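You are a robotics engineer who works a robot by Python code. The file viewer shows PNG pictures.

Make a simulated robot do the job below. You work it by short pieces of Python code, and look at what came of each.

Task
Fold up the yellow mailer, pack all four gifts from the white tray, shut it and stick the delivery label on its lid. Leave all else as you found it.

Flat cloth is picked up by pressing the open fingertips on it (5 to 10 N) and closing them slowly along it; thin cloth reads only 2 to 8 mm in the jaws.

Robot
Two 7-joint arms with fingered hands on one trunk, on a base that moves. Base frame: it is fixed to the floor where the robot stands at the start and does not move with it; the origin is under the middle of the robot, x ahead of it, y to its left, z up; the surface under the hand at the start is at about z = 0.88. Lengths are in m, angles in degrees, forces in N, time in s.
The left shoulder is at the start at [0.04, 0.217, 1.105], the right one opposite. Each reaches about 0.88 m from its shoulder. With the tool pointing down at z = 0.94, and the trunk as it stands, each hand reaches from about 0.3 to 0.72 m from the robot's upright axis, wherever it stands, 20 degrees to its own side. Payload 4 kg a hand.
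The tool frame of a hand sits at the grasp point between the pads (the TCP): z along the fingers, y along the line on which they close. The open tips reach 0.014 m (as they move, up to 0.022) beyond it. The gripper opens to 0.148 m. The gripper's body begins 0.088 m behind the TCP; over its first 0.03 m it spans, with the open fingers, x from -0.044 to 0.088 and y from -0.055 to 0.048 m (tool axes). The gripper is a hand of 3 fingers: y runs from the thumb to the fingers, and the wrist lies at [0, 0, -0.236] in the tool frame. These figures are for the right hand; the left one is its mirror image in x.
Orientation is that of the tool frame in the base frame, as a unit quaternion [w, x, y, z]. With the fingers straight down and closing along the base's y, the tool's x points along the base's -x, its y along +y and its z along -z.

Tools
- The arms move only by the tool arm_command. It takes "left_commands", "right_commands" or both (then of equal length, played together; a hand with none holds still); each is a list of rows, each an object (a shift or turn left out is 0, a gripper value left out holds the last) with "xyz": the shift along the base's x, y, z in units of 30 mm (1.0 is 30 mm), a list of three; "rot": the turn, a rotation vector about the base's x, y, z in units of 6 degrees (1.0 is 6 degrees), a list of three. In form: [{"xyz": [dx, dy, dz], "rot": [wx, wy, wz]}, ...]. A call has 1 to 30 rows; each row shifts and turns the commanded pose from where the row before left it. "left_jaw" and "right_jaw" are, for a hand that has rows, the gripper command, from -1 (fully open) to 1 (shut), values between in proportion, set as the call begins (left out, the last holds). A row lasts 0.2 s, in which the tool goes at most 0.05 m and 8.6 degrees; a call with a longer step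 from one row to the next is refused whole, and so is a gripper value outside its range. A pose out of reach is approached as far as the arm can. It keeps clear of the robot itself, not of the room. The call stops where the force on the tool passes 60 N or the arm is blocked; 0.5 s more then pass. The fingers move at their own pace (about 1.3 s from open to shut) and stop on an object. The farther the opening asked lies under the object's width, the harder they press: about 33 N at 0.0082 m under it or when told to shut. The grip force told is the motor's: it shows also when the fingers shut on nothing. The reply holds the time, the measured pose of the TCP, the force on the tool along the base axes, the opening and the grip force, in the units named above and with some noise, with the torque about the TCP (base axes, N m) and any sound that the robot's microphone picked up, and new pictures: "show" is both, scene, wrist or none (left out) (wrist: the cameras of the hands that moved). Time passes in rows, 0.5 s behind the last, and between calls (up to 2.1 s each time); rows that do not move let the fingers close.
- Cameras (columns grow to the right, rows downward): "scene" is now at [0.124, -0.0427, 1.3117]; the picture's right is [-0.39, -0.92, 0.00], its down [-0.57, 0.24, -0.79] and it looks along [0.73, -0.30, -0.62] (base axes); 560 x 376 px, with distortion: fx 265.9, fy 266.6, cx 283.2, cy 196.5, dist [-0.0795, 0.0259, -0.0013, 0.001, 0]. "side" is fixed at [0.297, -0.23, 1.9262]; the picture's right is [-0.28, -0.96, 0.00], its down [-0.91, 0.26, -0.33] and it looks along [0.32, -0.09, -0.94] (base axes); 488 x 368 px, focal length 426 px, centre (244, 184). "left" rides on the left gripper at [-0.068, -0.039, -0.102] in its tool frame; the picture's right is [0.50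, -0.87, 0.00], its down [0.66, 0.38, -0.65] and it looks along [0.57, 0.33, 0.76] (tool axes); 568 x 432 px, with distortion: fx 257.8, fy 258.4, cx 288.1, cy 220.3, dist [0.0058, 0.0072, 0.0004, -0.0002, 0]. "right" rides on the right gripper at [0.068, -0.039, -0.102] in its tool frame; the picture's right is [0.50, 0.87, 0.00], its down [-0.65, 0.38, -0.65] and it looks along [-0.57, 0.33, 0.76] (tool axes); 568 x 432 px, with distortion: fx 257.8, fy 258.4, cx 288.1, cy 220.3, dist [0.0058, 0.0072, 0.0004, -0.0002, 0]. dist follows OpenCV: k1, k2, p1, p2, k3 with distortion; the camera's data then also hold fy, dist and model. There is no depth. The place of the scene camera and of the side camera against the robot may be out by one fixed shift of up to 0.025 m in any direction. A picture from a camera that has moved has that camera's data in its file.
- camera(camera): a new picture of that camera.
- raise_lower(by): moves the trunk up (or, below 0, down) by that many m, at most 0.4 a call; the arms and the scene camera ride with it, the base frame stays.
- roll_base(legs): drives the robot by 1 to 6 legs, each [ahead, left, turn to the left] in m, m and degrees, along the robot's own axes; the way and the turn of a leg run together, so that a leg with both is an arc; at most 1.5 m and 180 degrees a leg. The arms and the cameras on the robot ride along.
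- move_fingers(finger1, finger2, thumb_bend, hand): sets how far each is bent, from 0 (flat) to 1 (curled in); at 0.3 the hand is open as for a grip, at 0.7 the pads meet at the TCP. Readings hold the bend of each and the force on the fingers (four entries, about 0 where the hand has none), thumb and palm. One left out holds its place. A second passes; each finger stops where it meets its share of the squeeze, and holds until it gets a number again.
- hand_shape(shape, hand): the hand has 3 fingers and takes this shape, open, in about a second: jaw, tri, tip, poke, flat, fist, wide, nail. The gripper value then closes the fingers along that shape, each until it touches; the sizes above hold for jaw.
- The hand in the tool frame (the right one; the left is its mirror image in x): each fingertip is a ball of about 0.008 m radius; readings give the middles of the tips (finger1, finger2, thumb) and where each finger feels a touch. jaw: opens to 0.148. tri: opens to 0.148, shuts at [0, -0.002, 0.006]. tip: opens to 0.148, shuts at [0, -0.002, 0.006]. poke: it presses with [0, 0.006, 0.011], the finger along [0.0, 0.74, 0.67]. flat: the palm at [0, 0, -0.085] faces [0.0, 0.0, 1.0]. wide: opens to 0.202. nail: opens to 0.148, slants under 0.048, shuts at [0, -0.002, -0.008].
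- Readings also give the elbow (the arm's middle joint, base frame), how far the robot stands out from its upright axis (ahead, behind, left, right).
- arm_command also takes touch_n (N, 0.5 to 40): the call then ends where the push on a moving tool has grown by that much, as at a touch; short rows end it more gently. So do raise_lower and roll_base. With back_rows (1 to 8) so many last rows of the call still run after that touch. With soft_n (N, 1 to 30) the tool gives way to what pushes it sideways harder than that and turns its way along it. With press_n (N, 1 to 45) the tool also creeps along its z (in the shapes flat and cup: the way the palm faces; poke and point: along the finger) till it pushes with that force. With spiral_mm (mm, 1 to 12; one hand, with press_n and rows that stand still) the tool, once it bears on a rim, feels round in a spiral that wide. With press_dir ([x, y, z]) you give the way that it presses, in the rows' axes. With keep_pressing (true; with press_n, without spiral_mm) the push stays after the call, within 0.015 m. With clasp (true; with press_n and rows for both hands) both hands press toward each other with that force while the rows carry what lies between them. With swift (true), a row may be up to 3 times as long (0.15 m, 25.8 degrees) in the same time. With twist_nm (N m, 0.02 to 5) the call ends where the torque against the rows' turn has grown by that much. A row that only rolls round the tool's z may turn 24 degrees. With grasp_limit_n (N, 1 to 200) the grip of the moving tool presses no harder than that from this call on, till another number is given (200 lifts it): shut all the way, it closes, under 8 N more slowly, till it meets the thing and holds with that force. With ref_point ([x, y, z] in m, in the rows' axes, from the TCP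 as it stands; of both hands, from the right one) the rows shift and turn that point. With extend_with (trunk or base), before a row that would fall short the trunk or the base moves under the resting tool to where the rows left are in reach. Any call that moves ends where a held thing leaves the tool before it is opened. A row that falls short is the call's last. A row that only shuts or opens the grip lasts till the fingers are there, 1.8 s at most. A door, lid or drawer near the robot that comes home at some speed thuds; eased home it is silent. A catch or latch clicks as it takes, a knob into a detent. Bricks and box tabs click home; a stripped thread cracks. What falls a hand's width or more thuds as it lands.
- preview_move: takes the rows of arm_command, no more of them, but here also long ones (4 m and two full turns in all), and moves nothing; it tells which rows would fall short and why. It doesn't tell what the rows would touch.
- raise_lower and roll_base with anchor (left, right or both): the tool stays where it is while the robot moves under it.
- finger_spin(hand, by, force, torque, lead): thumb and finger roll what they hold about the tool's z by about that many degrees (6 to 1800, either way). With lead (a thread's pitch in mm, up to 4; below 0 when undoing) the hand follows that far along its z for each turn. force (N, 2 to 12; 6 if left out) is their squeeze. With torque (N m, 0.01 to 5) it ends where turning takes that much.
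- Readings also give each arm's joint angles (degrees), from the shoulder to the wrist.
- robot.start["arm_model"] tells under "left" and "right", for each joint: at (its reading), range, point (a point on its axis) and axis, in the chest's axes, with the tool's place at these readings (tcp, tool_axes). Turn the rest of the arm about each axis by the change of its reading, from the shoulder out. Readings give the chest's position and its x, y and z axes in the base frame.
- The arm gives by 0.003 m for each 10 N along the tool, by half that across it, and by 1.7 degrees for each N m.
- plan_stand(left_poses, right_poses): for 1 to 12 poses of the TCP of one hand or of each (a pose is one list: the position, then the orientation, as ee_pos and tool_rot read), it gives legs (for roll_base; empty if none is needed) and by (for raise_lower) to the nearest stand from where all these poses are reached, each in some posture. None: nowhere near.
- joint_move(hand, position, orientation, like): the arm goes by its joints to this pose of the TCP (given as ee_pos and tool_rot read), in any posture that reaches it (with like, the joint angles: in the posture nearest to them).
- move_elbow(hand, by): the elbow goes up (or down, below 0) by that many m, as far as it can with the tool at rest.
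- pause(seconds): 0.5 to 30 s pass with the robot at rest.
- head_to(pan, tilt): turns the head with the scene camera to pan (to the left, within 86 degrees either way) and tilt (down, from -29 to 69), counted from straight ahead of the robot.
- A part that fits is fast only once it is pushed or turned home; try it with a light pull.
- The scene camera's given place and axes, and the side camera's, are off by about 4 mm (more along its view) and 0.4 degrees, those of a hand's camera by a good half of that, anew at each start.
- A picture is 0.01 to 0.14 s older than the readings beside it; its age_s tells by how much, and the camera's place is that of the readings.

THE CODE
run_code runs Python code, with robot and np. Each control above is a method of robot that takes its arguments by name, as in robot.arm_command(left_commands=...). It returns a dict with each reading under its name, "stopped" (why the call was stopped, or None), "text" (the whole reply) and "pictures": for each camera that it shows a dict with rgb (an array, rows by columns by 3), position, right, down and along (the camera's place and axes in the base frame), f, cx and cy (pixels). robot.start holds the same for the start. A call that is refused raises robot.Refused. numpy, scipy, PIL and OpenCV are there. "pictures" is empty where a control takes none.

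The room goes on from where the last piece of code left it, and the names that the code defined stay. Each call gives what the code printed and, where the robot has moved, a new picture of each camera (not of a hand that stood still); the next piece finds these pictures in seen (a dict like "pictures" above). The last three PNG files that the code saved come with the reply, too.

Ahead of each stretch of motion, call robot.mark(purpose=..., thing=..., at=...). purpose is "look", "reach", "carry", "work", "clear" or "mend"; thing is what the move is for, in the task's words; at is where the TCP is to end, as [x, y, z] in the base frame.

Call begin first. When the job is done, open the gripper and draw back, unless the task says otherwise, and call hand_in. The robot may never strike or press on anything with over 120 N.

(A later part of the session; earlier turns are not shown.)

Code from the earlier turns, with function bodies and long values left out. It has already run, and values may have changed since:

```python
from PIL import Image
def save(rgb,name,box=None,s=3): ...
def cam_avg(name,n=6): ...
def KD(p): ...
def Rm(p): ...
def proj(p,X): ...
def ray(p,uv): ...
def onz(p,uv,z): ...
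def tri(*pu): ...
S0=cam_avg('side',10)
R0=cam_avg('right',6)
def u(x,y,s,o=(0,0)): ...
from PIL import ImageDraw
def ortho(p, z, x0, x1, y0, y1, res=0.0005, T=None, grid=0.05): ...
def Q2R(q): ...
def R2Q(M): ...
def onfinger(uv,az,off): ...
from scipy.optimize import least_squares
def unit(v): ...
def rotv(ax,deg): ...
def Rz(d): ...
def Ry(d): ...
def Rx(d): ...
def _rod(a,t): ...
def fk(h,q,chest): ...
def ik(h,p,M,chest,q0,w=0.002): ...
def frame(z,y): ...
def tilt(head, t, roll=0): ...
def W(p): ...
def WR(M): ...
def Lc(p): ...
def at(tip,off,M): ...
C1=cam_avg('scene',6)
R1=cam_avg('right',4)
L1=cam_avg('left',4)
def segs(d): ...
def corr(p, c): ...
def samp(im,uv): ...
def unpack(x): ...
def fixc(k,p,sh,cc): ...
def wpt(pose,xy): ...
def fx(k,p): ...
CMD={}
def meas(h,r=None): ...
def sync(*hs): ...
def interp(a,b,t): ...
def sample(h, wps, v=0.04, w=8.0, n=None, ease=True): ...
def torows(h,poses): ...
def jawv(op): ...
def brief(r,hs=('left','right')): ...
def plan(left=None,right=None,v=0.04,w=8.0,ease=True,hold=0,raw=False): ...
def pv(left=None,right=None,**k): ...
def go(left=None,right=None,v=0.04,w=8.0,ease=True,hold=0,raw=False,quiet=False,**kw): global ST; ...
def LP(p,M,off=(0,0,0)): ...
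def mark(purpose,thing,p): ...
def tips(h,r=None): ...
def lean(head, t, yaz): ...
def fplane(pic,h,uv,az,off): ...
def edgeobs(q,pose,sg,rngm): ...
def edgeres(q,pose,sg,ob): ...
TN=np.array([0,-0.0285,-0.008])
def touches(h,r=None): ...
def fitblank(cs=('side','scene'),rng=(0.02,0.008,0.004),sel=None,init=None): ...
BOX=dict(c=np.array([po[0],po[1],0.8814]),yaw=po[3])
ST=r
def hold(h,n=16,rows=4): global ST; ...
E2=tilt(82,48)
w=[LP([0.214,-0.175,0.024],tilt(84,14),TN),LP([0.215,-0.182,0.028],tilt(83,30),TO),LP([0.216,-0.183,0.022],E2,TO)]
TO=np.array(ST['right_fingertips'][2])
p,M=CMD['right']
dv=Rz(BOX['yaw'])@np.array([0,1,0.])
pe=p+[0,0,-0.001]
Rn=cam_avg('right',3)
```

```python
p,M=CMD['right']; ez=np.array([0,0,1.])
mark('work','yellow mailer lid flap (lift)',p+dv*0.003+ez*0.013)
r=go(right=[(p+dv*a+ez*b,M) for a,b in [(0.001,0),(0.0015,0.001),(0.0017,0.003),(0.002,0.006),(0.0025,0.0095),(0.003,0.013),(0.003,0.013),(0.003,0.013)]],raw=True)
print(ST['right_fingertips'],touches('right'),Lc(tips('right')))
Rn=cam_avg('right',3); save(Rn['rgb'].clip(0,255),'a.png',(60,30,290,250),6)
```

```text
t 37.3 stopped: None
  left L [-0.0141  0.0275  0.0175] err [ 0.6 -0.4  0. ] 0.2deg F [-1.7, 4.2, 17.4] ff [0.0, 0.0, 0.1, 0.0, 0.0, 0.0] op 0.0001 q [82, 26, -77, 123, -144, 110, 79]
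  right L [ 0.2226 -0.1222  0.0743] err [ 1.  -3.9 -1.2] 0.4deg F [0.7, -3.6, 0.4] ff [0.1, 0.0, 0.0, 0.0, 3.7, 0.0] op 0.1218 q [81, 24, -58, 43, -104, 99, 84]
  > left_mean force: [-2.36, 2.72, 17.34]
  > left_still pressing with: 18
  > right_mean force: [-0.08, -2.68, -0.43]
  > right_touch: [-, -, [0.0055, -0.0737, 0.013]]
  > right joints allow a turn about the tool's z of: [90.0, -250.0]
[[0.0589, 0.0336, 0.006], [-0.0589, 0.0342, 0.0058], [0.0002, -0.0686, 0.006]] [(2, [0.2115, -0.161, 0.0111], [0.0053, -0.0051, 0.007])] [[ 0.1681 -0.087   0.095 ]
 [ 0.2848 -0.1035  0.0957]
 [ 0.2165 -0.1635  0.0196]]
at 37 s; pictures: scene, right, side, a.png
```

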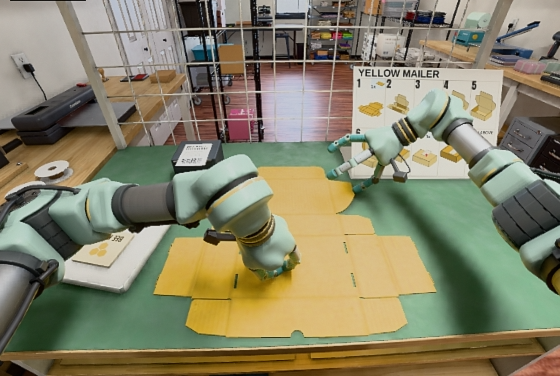

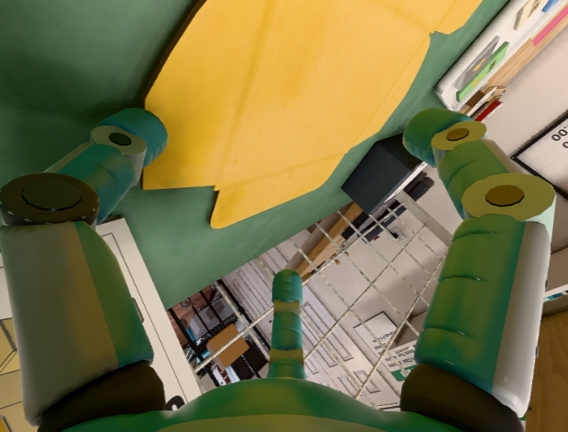

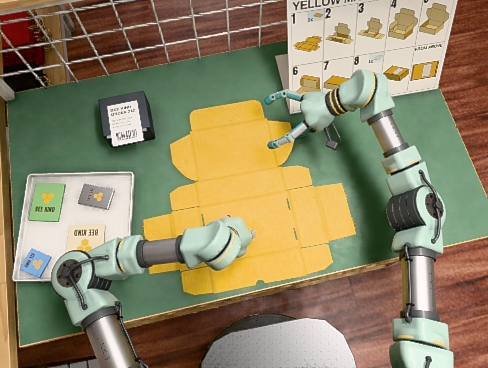

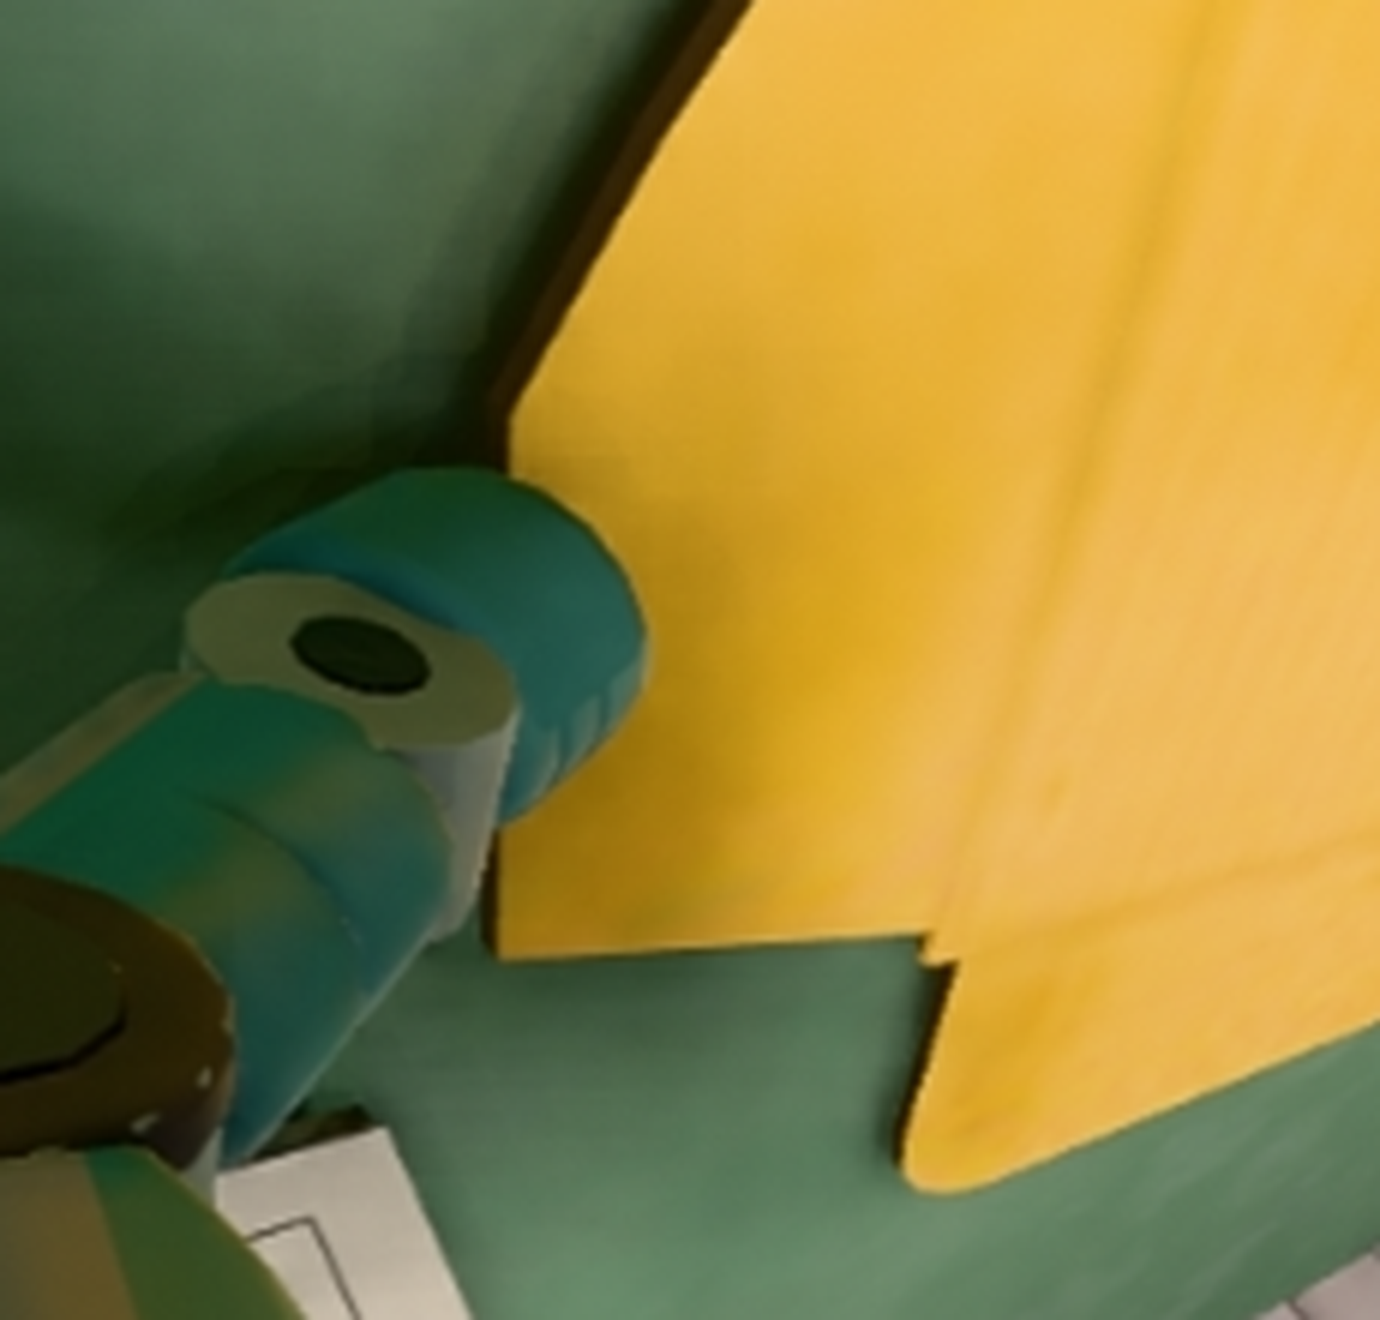

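```python
import matplotlib; matplotlib.use('Agg'); import matplotlib.pyplot as plt
pose0=np.array([0.5433,-0.2972,0.8829,-5.7593])
fig,ax=plt.subplots(4,1,figsize=(16,13))
for k,pp in [('right',R0),('right',R1),('left',L1),('side',S0),('scene',C1)]:
    q=fx(k,pp)
    def prof(a,fixed,axis):
        o=[]
        for f in fixed:
            xy=np.c_[a,0*a+f] if axis==0 else np.c_[0*a+f,a]
            o.append(samp(q['rgb'],proj(q,wpt(pose0,xy)))[:,1])
        o=np.mean(o,0); return o/np.median(o)
    ys=np.arange(0.095,0.2,0.0002); xs=np.arange(0.06,0.30,0.0002)
    ax[0].plot(ys,prof(ys,np.linspace(-0.02,0.02,20),1),label=k); ax[1].plot(ys,prof(-ys,np.linspace(-0.02,0.02,20),1))
    ax[2].plot(xs,prof(xs,np.linspace(-0.06,0.02,30),0)); x2=np.arange(-0.09,-0.06,0.0002); ax[2].plot(-x2,prof(x2,np.linspace(0.04,0.09,30),0),':')
    y2=np.arange(0.095,0.125,0.0002); ax[3].plot(y2,prof(y2,np.linspace(-0.13,-0.085,20),1)); ax[3].plot(y2,prof(-y2,np.linspace(-0.13,-0.085,20),1),'--'); ax[3].plot(y2,prof(y2,np.linspace(0.17,0.25,20),1),':')
for a in ax: a.set_ylim(0.88,1.06); a.grid(which='both'); a.minorticks_on()
ax[0].legend(); plt.tight_layout(); plt.savefig('a.png',dpi=90); plt.close()
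```

```text
Traceback (most recent call last):
  File "code24", line 2, in <module>
    import matplotlib; matplotlib.use('Agg'); import matplotlib.pyplot as plt
    ^^^^^^^^^^^^^^^^^
ModuleNotFoundError: No module named 'matplotlib'
at 37 s; pictures: none, as the robot has not moved
```

```python
from scipy.signal import find_peaks
pose0=np.array([0.5433,-0.2972,0.8829,-5.7593])
for k,pp in [('right',R0),('right',R1),('left',L1),('side',S0),('scene',C1)]:
    q=fx(k,pp)
    def prof(a,fixed,axis):
        o=[]
        for f in fixed:
            xy=np.c_[a,0*a+f] if axis==0 else np.c_[0*a+f,a]
            o.append(samp(q['rgb'],proj(q,wpt(pose0,xy)))[:,1])
        o=np.mean(o,0); i,_=find_peaks(-o,prominence=1.5); return a[i].round(4).tolist()
    ys=np.arange(0.095,0.2,0.0002); xs=np.arange(-0.09,0.30,0.0002); y2=np.arange(0.095,0.125,0.0002)
    print(k,'side',prof(ys,np.linspace(-0.02,0.02,20),1),prof(-ys,np.linspace(-0.02,0.02,20),1))
    print('   x',prof(xs,np.linspace(0.055,0.09,30),0),prof(xs,np.linspace(-0.09,-0.055,30),0))
    print('   ear',prof(y2,np.linspace(-0.13,-0.085,20),1),prof(-y2,np.linspace(-0.13,-0.085,20),1),'lid',prof(y2,np.linspace(0.17,0.25,20),1),prof(-y2,np.linspace(0.17,0.25,20),1),'slot',prof(y2,np.linspace(-0.05,-0.03,20),1),prof(-y2,np.linspace(-0.05,-0.03,20),1))
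```

```text
right side [0.1138, 0.1606, 0.1814, 0.1884] [-0.116, -0.1398, -0.171, -0.1794]
   x [-0.0734, -0.0124, 0.0736, 0.0874, 0.1408, 0.232, 0.284] [-0.0734, 0.0734, 0.0904, 0.1408]
   ear [0.1116, 0.121] [-0.1126] lid [0.1024] [-0.1052] slot [0.1086, 0.1154] [-0.11, -0.1152]
right side [0.1166] [-0.1158, -0.1358, -0.1836, -0.1904]
   x [-0.0466, -0.012, 0.0744, 0.088, 0.142, 0.2358, 0.2862] [-0.0738, 0.074, 0.0916, 0.1732]
   ear [0.1082] [-0.1122] lid [0.104] [] slot [0.1112] [-0.1074, -0.115]
left side [0.112, 0.1818, 0.1886] []
   x [-0.0736] []
   ear [0.1114] [] lid [] [] slot [0.1084, 0.1138] []
side side [0.1148, 0.1514, 0.1616, 0.1826, 0.1896] [-0.1158, -0.1356, -0.1834, -0.1904]
   x [-0.073, -0.0464, -0.012, 0.0362, 0.0742, 0.0876, 0.1416, 0.2332, 0.2848] [-0.0612, 0.0236, 0.0742, 0.0908, 0.1412, 0.2856]
   ear [0.1126, 0.1222] [] lid [0.1034] [-0.1038] slot [0.1012, 0.1092, 0.1154] [-0.109, -0.1154]
scene side [0.1144, 0.161, 0.182, 0.1892] [-0.116, -0.1836, -0.1906]
   x [-0.074, -0.046, -0.0124, 0.074, 0.0876, 0.1392, 0.235, 0.286] [-0.0744, 0.0736, 0.1426, 0.2854]
   ear [0.1122] [-0.1128] lid [0.1034] [-0.1036] slot [0.1092] [-0.1098]
at 37 s; pictures: none, as the robot has not moved
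```

```python
bx,by,Hh,rim,inn,ey,lidL,dyy=0.0737,0.115,0.068,0.007,0.066,0.1122,0.144,0.1038
ZM=0.0012
PAN={'base':(None,None,None,[(-bx,-by),(bx,-by),(bx,by),(-bx,by)]),
 'front':('base',(-bx,0),(0,1),[(-bx,-ey),(-bx,ey),(-0.1418,ey),(-0.1418,-ey)]),
 'back':('base',(bx,0),(0,-1),[(bx,-ey),(0.1415,-ey),(0.1415,ey),(bx,ey)]),
 'lid':('back',(0.1415,0),(0,-1),[(0.1415,-dyy),(0.2853,-dyy),(0.2853,dyy),(0.1415,dyy)]),
 'tuck':('lid',(0.2853,0),(0,-1),[(0.2853,-0.1),(0.332,-0.1),(0.343,-0.095),(0.3477,-0.084),(0.3477,0.084),(0.343,0.095),(0.332,0.1),(0.2853,0.1)])}
for s,n in((1,'L'),(-1,'R')):
    PAN['eF'+n]=('front',(0,s*ey),(s,0),[(-0.0768,s*ey),(-0.0768,s*0.1817),(-0.1235,s*0.1817),(-0.1365,s*0.1575),(-0.1395,s*ey)])
    PAN['eB'+n]=('back',(0,s*ey),(s,0),[(0.0768,s*ey),(0.0768,s*0.1817),(0.1235,s*0.1817),(0.1365,s*0.1575),(0.1395,s*ey)])
    PAN['out'+n]=('base',(0,s*by),(s,0),[(-0.0745,s*by),(0.0745,s*by),(0.0745,s*0.183),(-0.0745,s*0.183)])
    PAN['rim'+n]=('out'+n,(0,s*0.183),(s,0),[(-0.0715,s*0.183),(0.0715,s*0.183),(0.0715,s*0.19),(-0.0715,s*0.19)])
    PAN['inn'+n]=('rim'+n,(0,s*0.19),(s,0),[(-0.0714,s*0.19),(0.0714,s*0.19),(0.0683,s*0.256),(-0.0683,s*0.256)])
    PAN['dust'+n]=('lid',(0,s*dyy),(s,0),[(0.144,s*dyy),(0.146,s*0.115),(0.151,s*0.125),(0.159,s*0.134),(0.170,s*0.1435),(0.204,s*0.1632),(0.2589,s*0.1632),(0.2793,s*dyy)])
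ANG={k:0. for k in PAN if k!='base'}
def frames(A):
    F={'base':(np.eye(3),np.zeros(3))}
    for k,(par,pt_,ax_,poly) in PAN.items():
        if par is None: continue
        Rp,tp=F[par]; Ri=_rod(np.array([*ax_,0.]),np.radians(A[k])); o=np.array([*pt_,ZM]); F[k]=(Rp@Ri,tp+Rp@(o-Ri@o))
    return F
def ppt(k,xy,A=None,h=0.):
    # point of panel k given in flat coordinates, h above its mid-plane (inner face side positive) -> box frame
    Rk,tk=frames(A or ANG)[k]; return Rk@np.array([xy[0],xy[1],ZM+h])+tk
def polys(A=None):
    F=frames(A or ANG); return {k:np.c_[np.array(v[3]),np.full(len(v[3]),ZM)]@F[k][0].T+F[k][1] for k,v in PAN.items()}
def Wn(P,B=None): B=B or BOX; return np.asarray(P)@Rz(B['yaw']).T+B['c']
def overlay(q,A=None,box=None,s=4,col=(0,0,255),extra=None,only=None):
    im=Image.fromarray(np.asarray(q['rgb']).clip(0,255).astype(np.uint8)); box=box or (0,0,im.width,im.height)
    im=im.crop(box).resize((int((box[2]-box[0])*s),int((box[3]-box[1])*s)),Image.LANCZOS); d=ImageDraw.Draw(im)
    for k,P in polys(A).items():
        if only is not None and k not in only: continue
        for a,b in zip(P,np.roll(P,-1,0)):
            uv=proj(q,Wn(np.linspace(a,b,12))); ok=(np.abs(uv)<900).all(1); uv=(uv+0.5-box[:2])*s
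            for i in range(11):
                if ok[i] and ok[i+1]: d.line([tuple(uv[i]),tuple(uv[i+1])],fill=col,width=1)
    if extra is not None:
        for x_,y_ in (proj(q,extra)+0.5-box[:2])*s: d.ellipse([x_-3,y_-3,x_+3,y_+3],outline=(255,0,0))
    return im
PIC={}
def look(cs=('side','scene'),n=3):
    for k in cs: PIC[k]=fx(k,cam_avg(k,n))
def yel(rgb):
    c=np.asarray(rgb,np.float32); return ((c[...,0]-c[...,2])/(c[...,0]+12)).clip(0,1)*((c[...,0]-c[...,1]+6)/14).clip(0,1)*((c[...,1]/(c[...,0]+1)-0.55)/0.08).clip(0,1)
def green(rgb):
    c=np.asarray(rgb,np.float32); return ((c[...,1]-c[...,0])/(c[...,1]+10)>0.07)&((c[...,1]-c[...,2])/(c[...,1]+10)>0.10)
def fitpts(obs,free,A=None,pose=False):
    # obs: (camera, panel, flat xy, pixel)
    A=dict(A or ANG); x0=[A[k] for k in free]+([0,0,0] if pose else [])
    def f(v):
        a=dict(A,**dict(zip(free,v))); B=dict(c=BOX['c']+[v[-3]/1000,v[-2]/1000,0],yaw=BOX['yaw']+v[-1]) if pose else BOX
        return np.concatenate([proj(PIC[c],Wn(ppt(k,xy,a),B))[0]-uv for c,k,xy,uv in obs]+[0.01*(v-np.array(x0))])
    s=least_squares(f,x0); print(dict(zip(list(free)+['dx','dy','dyaw'],s.x.round(1).tolist())),'res',s.fun[:2*len(obs)].round(1).tolist()); return dict(A,**dict(zip(free,s.x))),s.x
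look(('side','scene','right'))
so=(60,30)
A,_=fitpts([('right','dustR',(0.2589,-0.1632),u(497,960,6,so)),('right','dustR',(0.204,-0.1632),u(511,415,6,so)),('right','dustR',(0.2793,-dyy),u(928,933,6,so)),('right','lid',(0.2853,-dyy),u(924,963,6,so))],['back','lid','dustR'])
overlay(PIC['right'],A,(60,0,520,260),3).save('a.png'); overlay(PIC['scene'],A,(140,140,450,350),5).save('b.png'); overlay(PIC['side'],A,(130,90,370,305),5).save('c.png')
```

```text
{'back': 14.4, 'lid': -18.7, 'dustR': 4.7} res [-5.0, 1.6, 0.1, 1.7, 1.8, -0.5, 0.4, -0.4]
at 37 s; pictures: a.png, b.png, c.png
```

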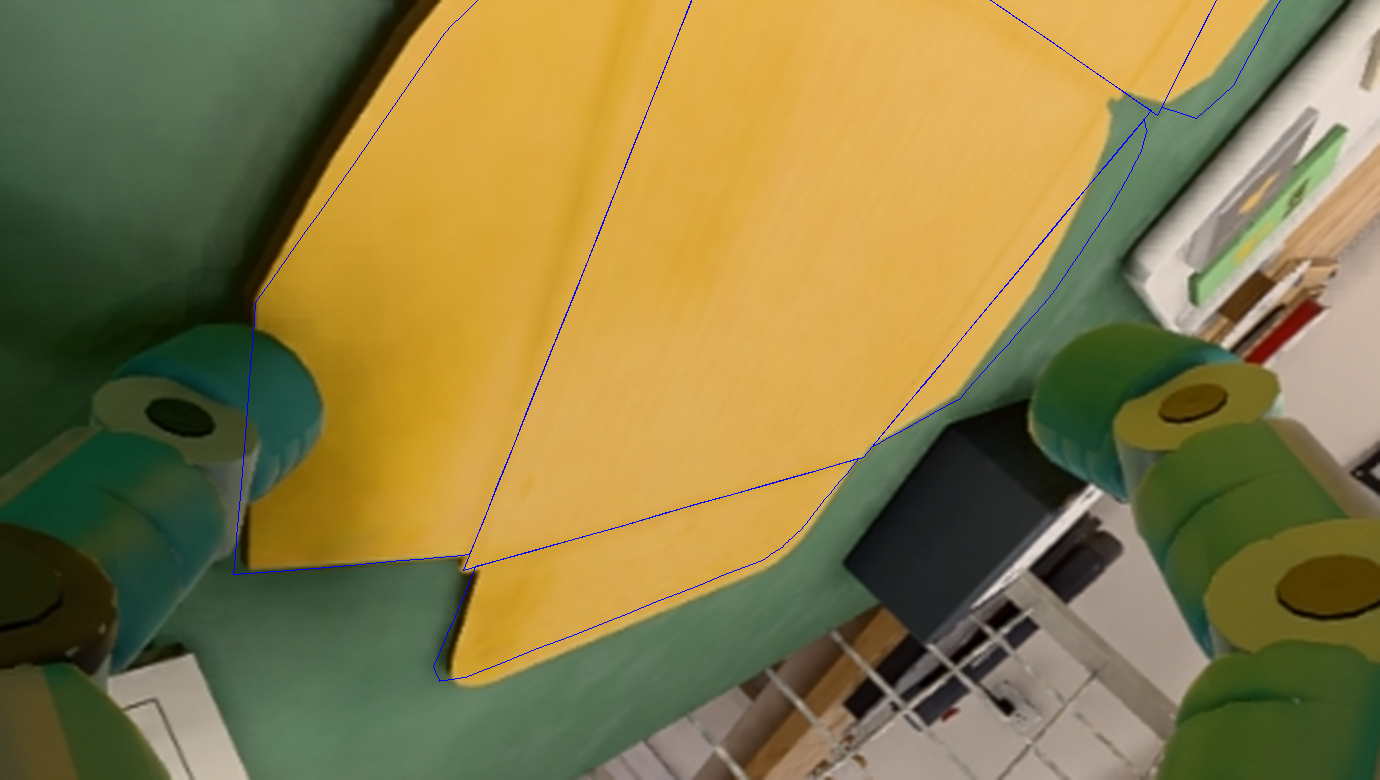

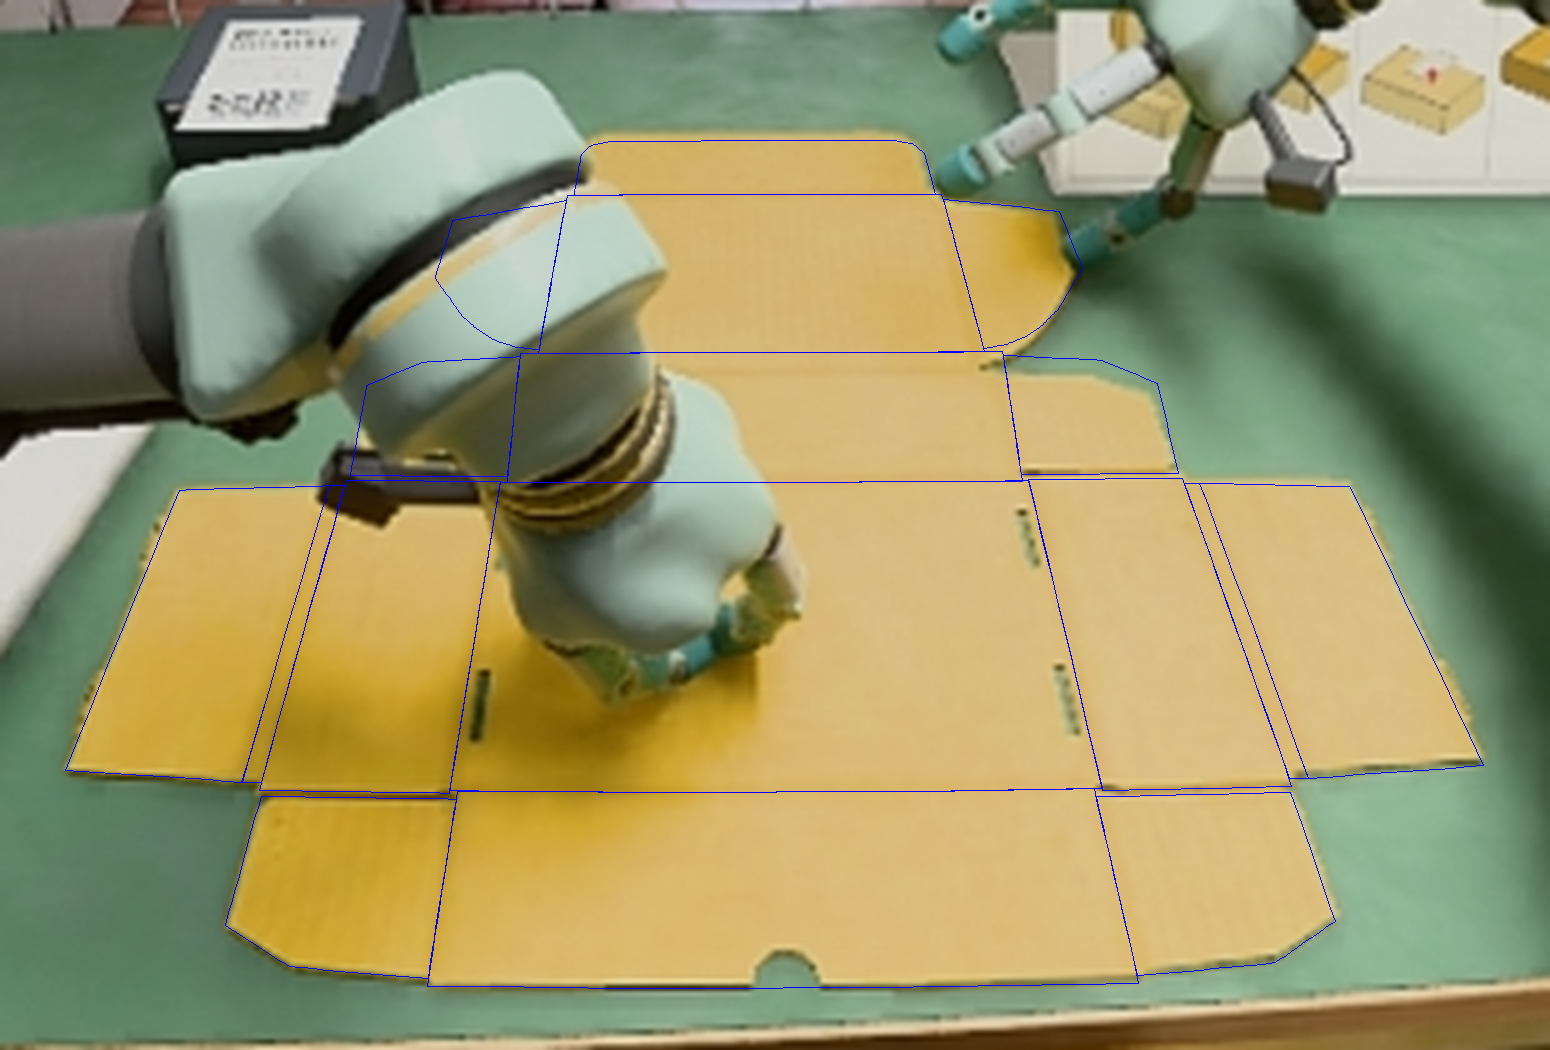

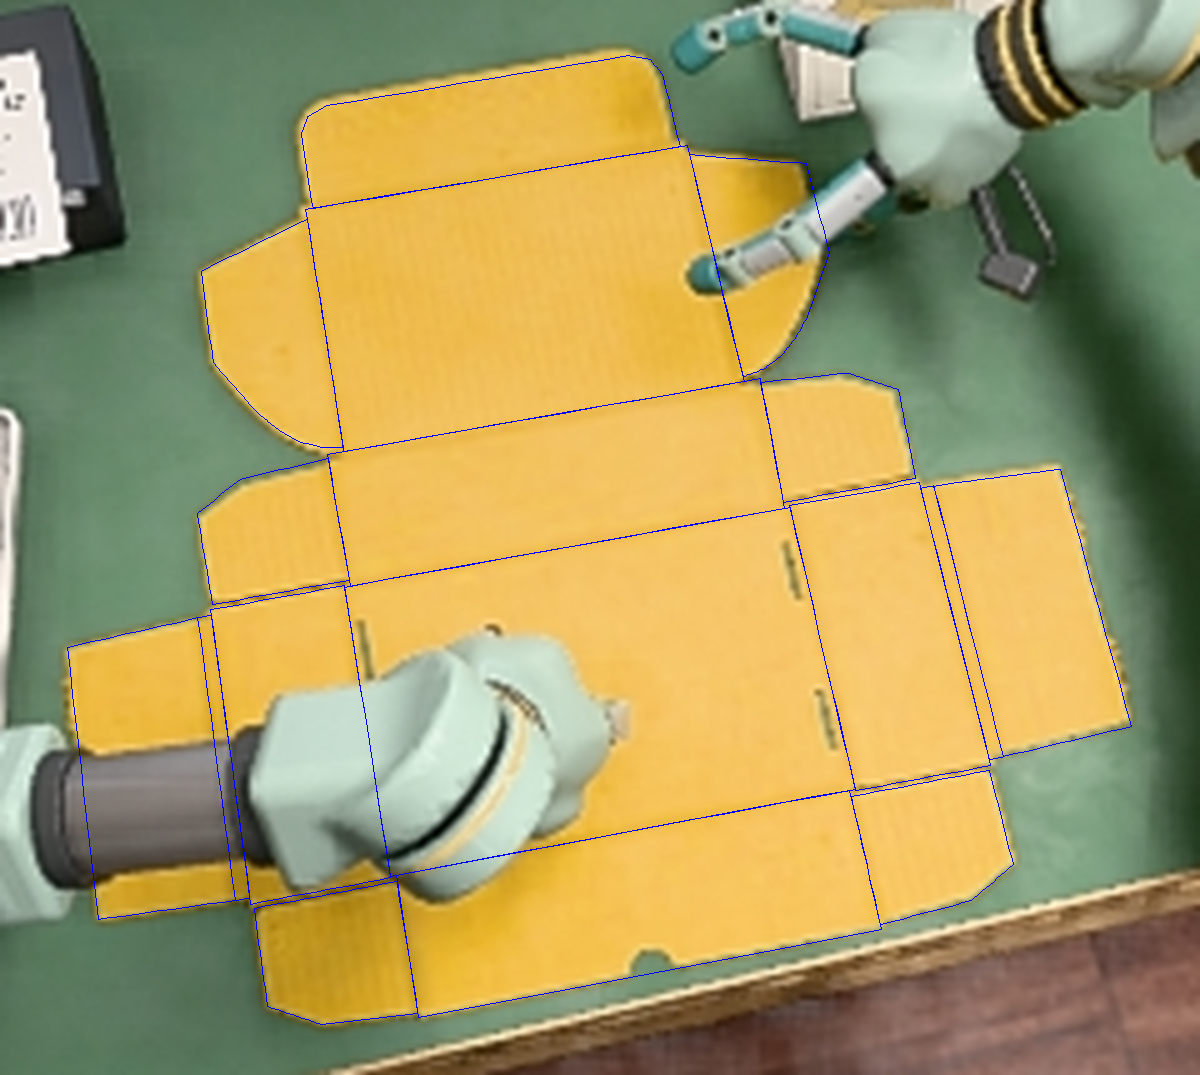

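```python
def cutedges():
    E=[]
    for k,(par,pt_,ax_,poly) in PAN.items():
        P=np.array(poly); c=P.mean(0)
        if k=='base' or k.startswith('rim'): continue
        for a,b in zip(P,np.roll(P,-1,0)):
            L=np.linalg.norm(b-a); t=(b-a)/L; n=np.array([-t[1],t[0]]); n*=np.sign(n@((a+b)/2-c))
            for s_ in np.arange(0.004,L-0.002,0.006): E.append((k,a+t*s_,t,n))
    return E
EDG=cutedges()
def edgepts(A,B,idx=None):
    F=frames(A); P=[];T=[];N=[]
    for i in (range(len(EDG)) if idx is None else idx):
        k,p_,t,n=EDG[i]; Rk,tk=F[k]; P.append(Rk@np.r_[p_,ZM]+tk); T.append(Rk@np.r_[t,0]); N.append(Rk@np.r_[n,0])
    Rb=Rz(B['yaw']); return np.array(P)@Rb.T+B['c'],np.array(T)@Rb.T,np.array(N)@Rb.T
def fitsil(free,cs=('side','scene'),pose=True,A=None,rr=(6,4,3,2.5),anybg=False,commit=True):
    A=dict(A or ANG); v=np.array([A[k] for k in free]+[0,0,0],float); v0=v.copy(); n=len(free)
    def st(v): return dict(A,**dict(zip(free,v[:n]))),dict(c=BOX['c']+[v[-3]/1000,v[-2]/1000,0],yaw=BOX['yaw']+v[-1])
    for r_ in rr:
        P,T,N=edgepts(*st(v)); obs=[]
        for c in cs:
            q=PIC[c]; Y=yel(q['rgb']); a=proj(q,P); t=proj(q,P+T*0.001)-a; t/=np.linalg.norm(t,axis=1,keepdims=True)+1e-9; nn=np.c_[-t[:,1],t[:,0]]
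            nn*=np.sign((nn*(proj(q,P+N*0.001)-a)).sum(1))[:,None]; rc=r_*(1 if c in('side','scene') else 2.5); ts=np.linspace(-rc-1,rc+1,31); ob=[]
            for i in range(len(P)):
                if not(2<a[i,0]<Y.shape[1]-3 and 2<a[i,1]<Y.shape[0]-3): continue
                uv=a[i]+np.outer(ts,nn[i]); col=samp(q['rgb'],uv); y=samp(Y,uv)[:,0]
                if y[:3].min()<0.25 or y[-3:].max()>0.08: continue
                b_=col[-2:].mean(0)
                if not anybg and not(green(b_) and b_[0]<160 and b_[2]<b_[0]+28): continue
                g=(col[:,0]-col[:,2]); g=(g-g[-2:].mean())/(g[:3].mean()-g[-2:].mean()); j=np.argmax(g<0.4)
                if j==0: continue
                f=(g[j-1]-0.4)/(g[j-1]-g[j]); ob.append((i,*(uv[j-1]+f*(uv[j]-uv[j-1])),*nn[i]))
            if ob: obs.append((c,np.array(ob)))
        def f(v):
            P,_,_=edgepts(*st(v)); o=[((proj(PIC[c],P[ob[:,0].astype(int)])-ob[:,1:3])*ob[:,3:5]).sum(1)/(1 if c in('side','scene') else 2.5) for c,ob in obs]
            return np.concatenate(o+[0.02*(v[:n]-v0[:n]),(v[n:])*(0.02 if pose else 50)])
        s=least_squares(f,v,loss='soft_l1',f_scale=0.5,diff_step=None); v=s.x
    sd=np.sqrt(np.diag(np.linalg.pinv(s.jac.T@s.jac)))*0.7
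    print({k:'%.1f±%.1f'%(a,b) for k,a,b in zip(list(free)+['dx','dy','dyaw'],v,sd)},[(c,len(o)) for c,o in obs],'rms %.2f'%np.std(s.fun))
    a,b=st(v)
    if commit: ANG.update(a); BOX.update(b)
    return a,b
ANG.update(back=2,lid=1,dustR=5)
fitsil(['back','lid','dustR','tuck'],('side','scene','right')); print(BOX)
overlay(PIC['right'],None,(60,0,520,260),3).save('a.png')
```

```text
{'back': '3.9±0.5', 'lid': '-3.4±0.7', 'dustR': '5.9±0.8', 'tuck': '-0.2±0.8', 'dx': '0.0±0.1', 'dy': '0.2±0.2', 'dyaw': '0.3±0.0'} [('side', 261), ('scene', 241), ('right', 115)] rms 0.52
{'c': array([ 0.5418, -0.2967,  0.88  ]), 'yaw': np.float64(-5.333371182100694)}
at 37 s; pictures: a.png
```

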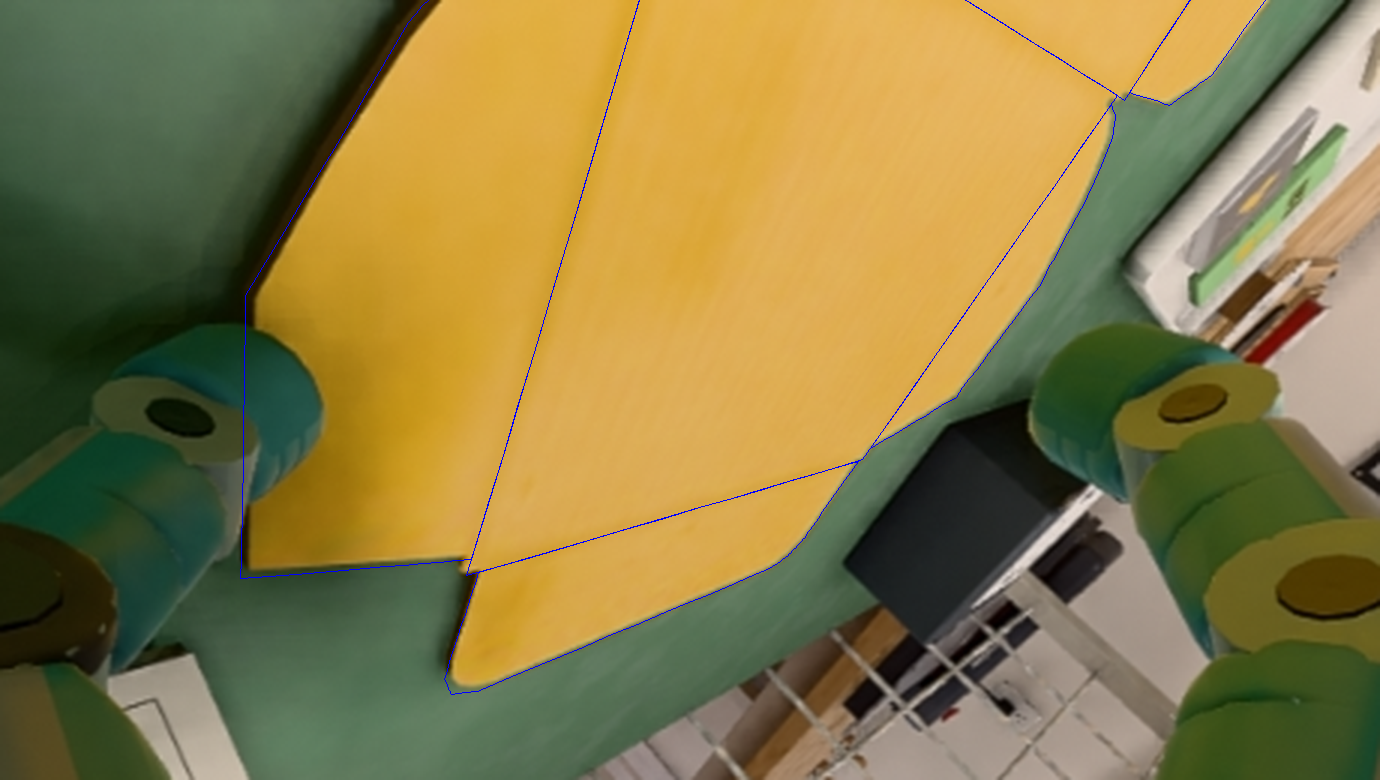

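```python
def about(pose,o,ax,deg,co=1.0,ref=None):
    # turn pose (world) about box-frame axis; the point ref (tool frame) follows fully, the hand turns by share co
    p,M=pose; ax=Rz(BOX['yaw'])@np.asarray(ax,float); o=W(o); ref=np.zeros(3) if ref is None else np.asarray(ref)
    x_=rotv(ax,deg)@(p+M@ref-o)+o; M2=rotv(ax,deg*co)@M; return x_-M2@ref,M2
NAIL=np.array([0,-0.0735,0.013])
P0=CMD['right']
ws=[about(P0,[bx,0,ZM],[0,-1,0],a,0.7,NAIL) for a in (1.5,4,7,9.5,11)]
ws=[(p+dv*0.0004*(i+1),M) for i,(p,M) in enumerate(ws)]
mark('work','yellow mailer back wall (raise)',ws[-1][0])
r=go(right=ws,raw=True,hold=3)
print(touches('right'),Lc(tips('right'))[2])
look(('side','scene','right')); ANG.update(back=10,lid=-3,dustR=12)
fitsil(['back','lid','dustR','tuck'],('side','scene','right'),rr=(9,6,4,3,2.5))
overlay(PIC['right'],None,(60,0,520,300),3).save('a.png');overlay(PIC['scene'],None,(140,110,450,350),5).save('b.png')
```

```text
t 39.8 stopped: None
  left L [-0.0139  0.0273  0.0173] err [ 0.6 -0.4 -0.2] 0.1deg F [-2.0, 2.4, 19.0] ff [0.0, 0.1, 0.1, 0.0, 0.1, 0.1] op 0.0001 q [82, 26, -77, 123, -144, 110, 79]
  right L [ 0.2082 -0.1179  0.1015] err [ 0.9 -0.  -0.9] 0.1deg F [-0.1, -1.0, 0.2] ff [0.1, 0.1, 0.1, 0.0, 0.0, 0.0] op 0.1198 q [78, 30, -54, 60, -104, 92, 93]
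  > left_mean force: [-1.51, 2.63, 18.96]
  > left_still pressing with: 18
  > right_mean force: [0.13, -0.04, 0.11]
  > right joints allow a turn about the tool's z of: [80.0, -260.0]
[] [ 0.2092 -0.1582  0.0464]
{'back': '4.4±0.6', 'lid': '9.8±1.0', 'dustR': '-17.9±1.3', 'tuck': '-42.8±0.7', 'dx': '0.1±0.1', 'dy': '-0.3±0.2', 'dyaw': '0.1±0.0'} [('side', 236), ('scene', 254), ('right', 84)] rms 0.79
at 40 s; pictures: scene, right, side, a.png, b.png
```

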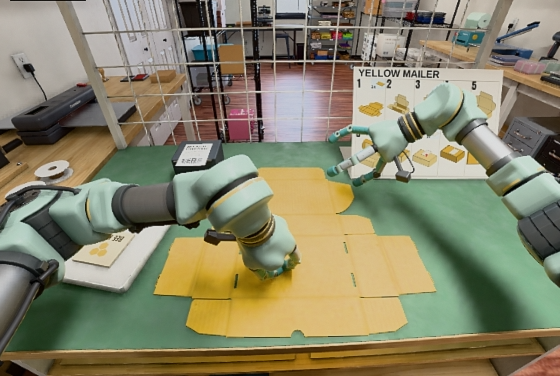

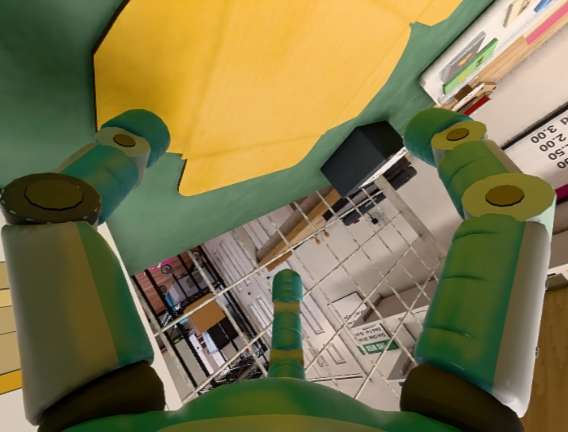

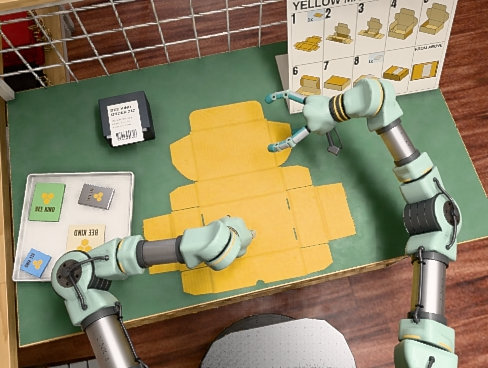

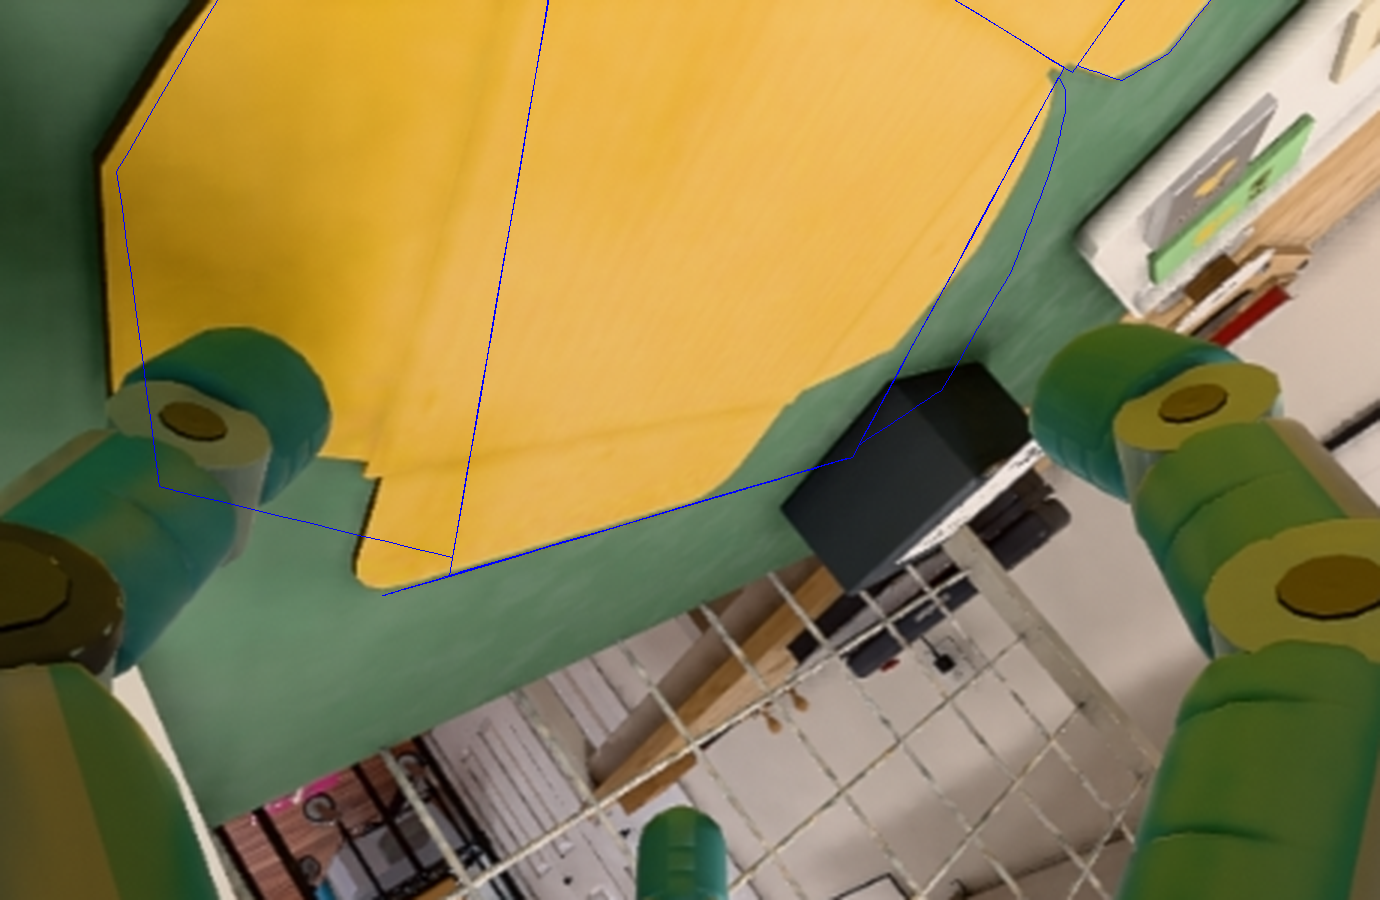

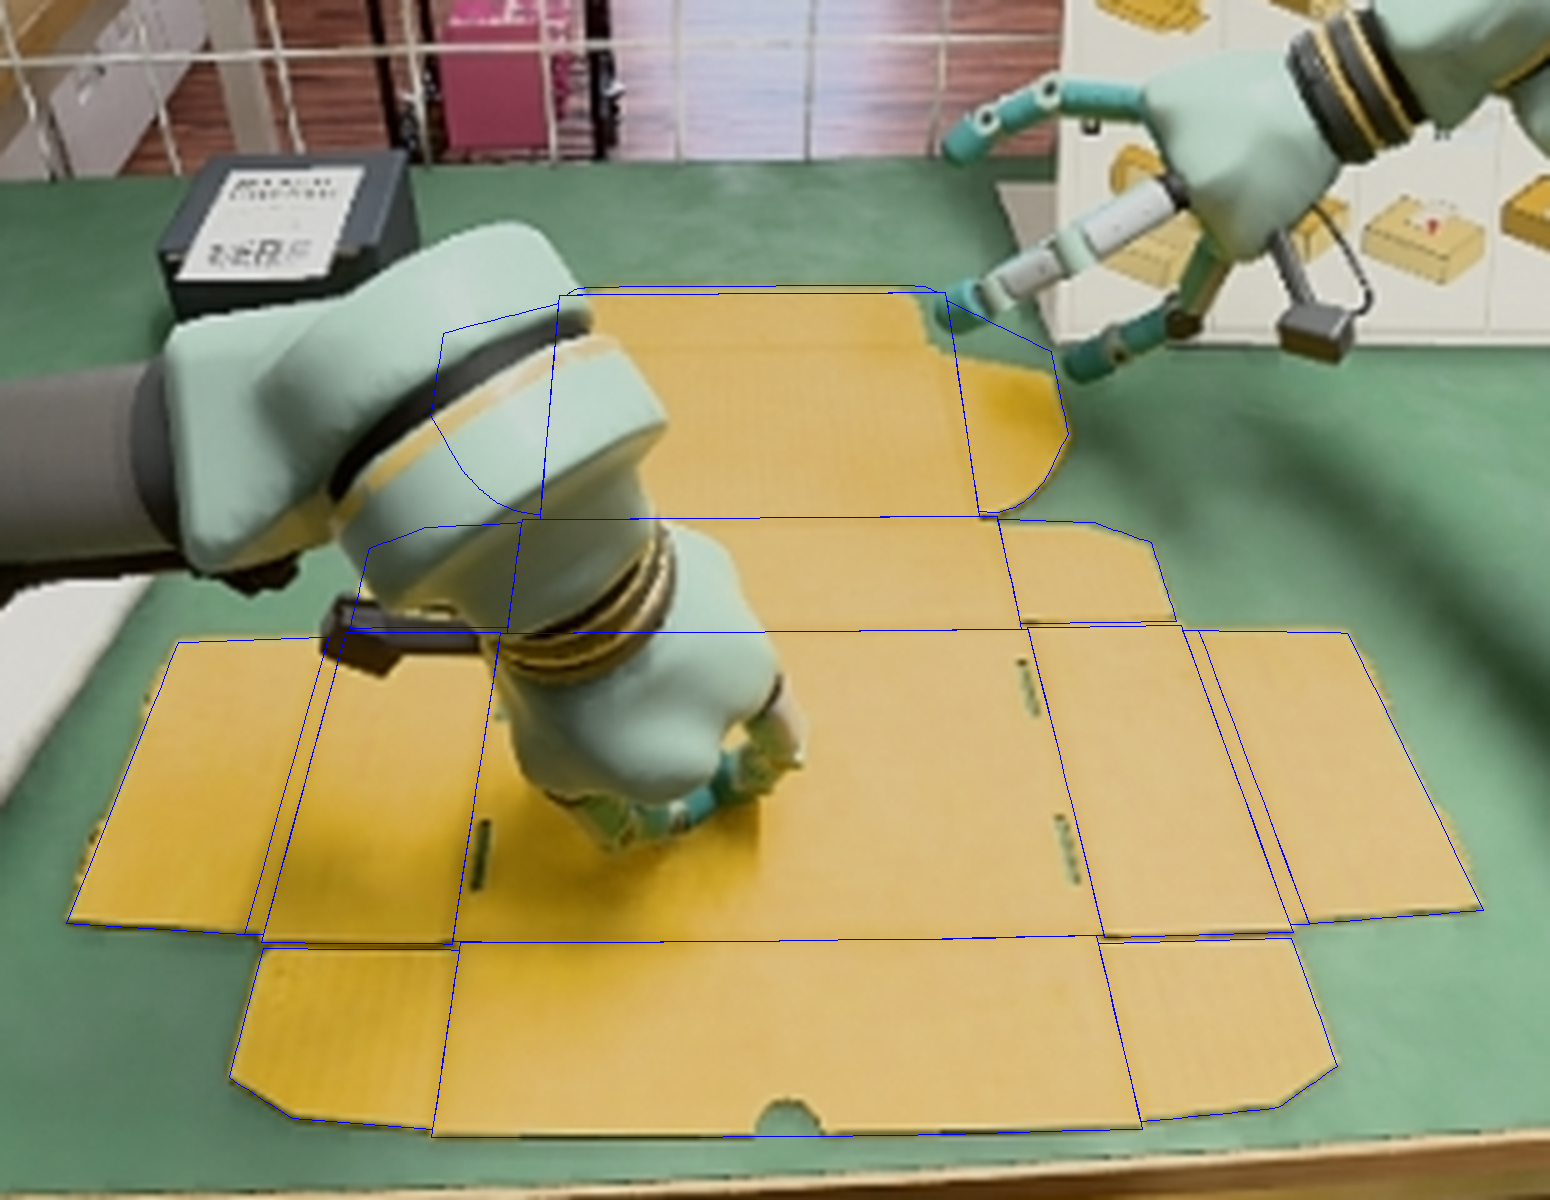

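```python
ANG.update(back=0.5,lid=0,dustR=1,tuck=0)
fitsil(['back','lid','dustR'],('side','scene','right'),rr=(6,4,3,2.5)); print(BOX)
overlay(PIC['right'],None,(60,0,520,300),3).save('a.png')
```

```text
{'back': '3.2±0.4', 'lid': '-3.3±0.6', 'dustR': '0.0±0.6', 'dx': '0.1±0.1', 'dy': '0.2±0.2', 'dyaw': '0.0±0.0'} [('side', 265), ('scene', 248), ('right', 110)] rms 0.49
{'c': array([ 0.542 , -0.2967,  0.88  ]), 'yaw': np.float64(-5.212348919951243)}
at 40 s; pictures: a.png
```

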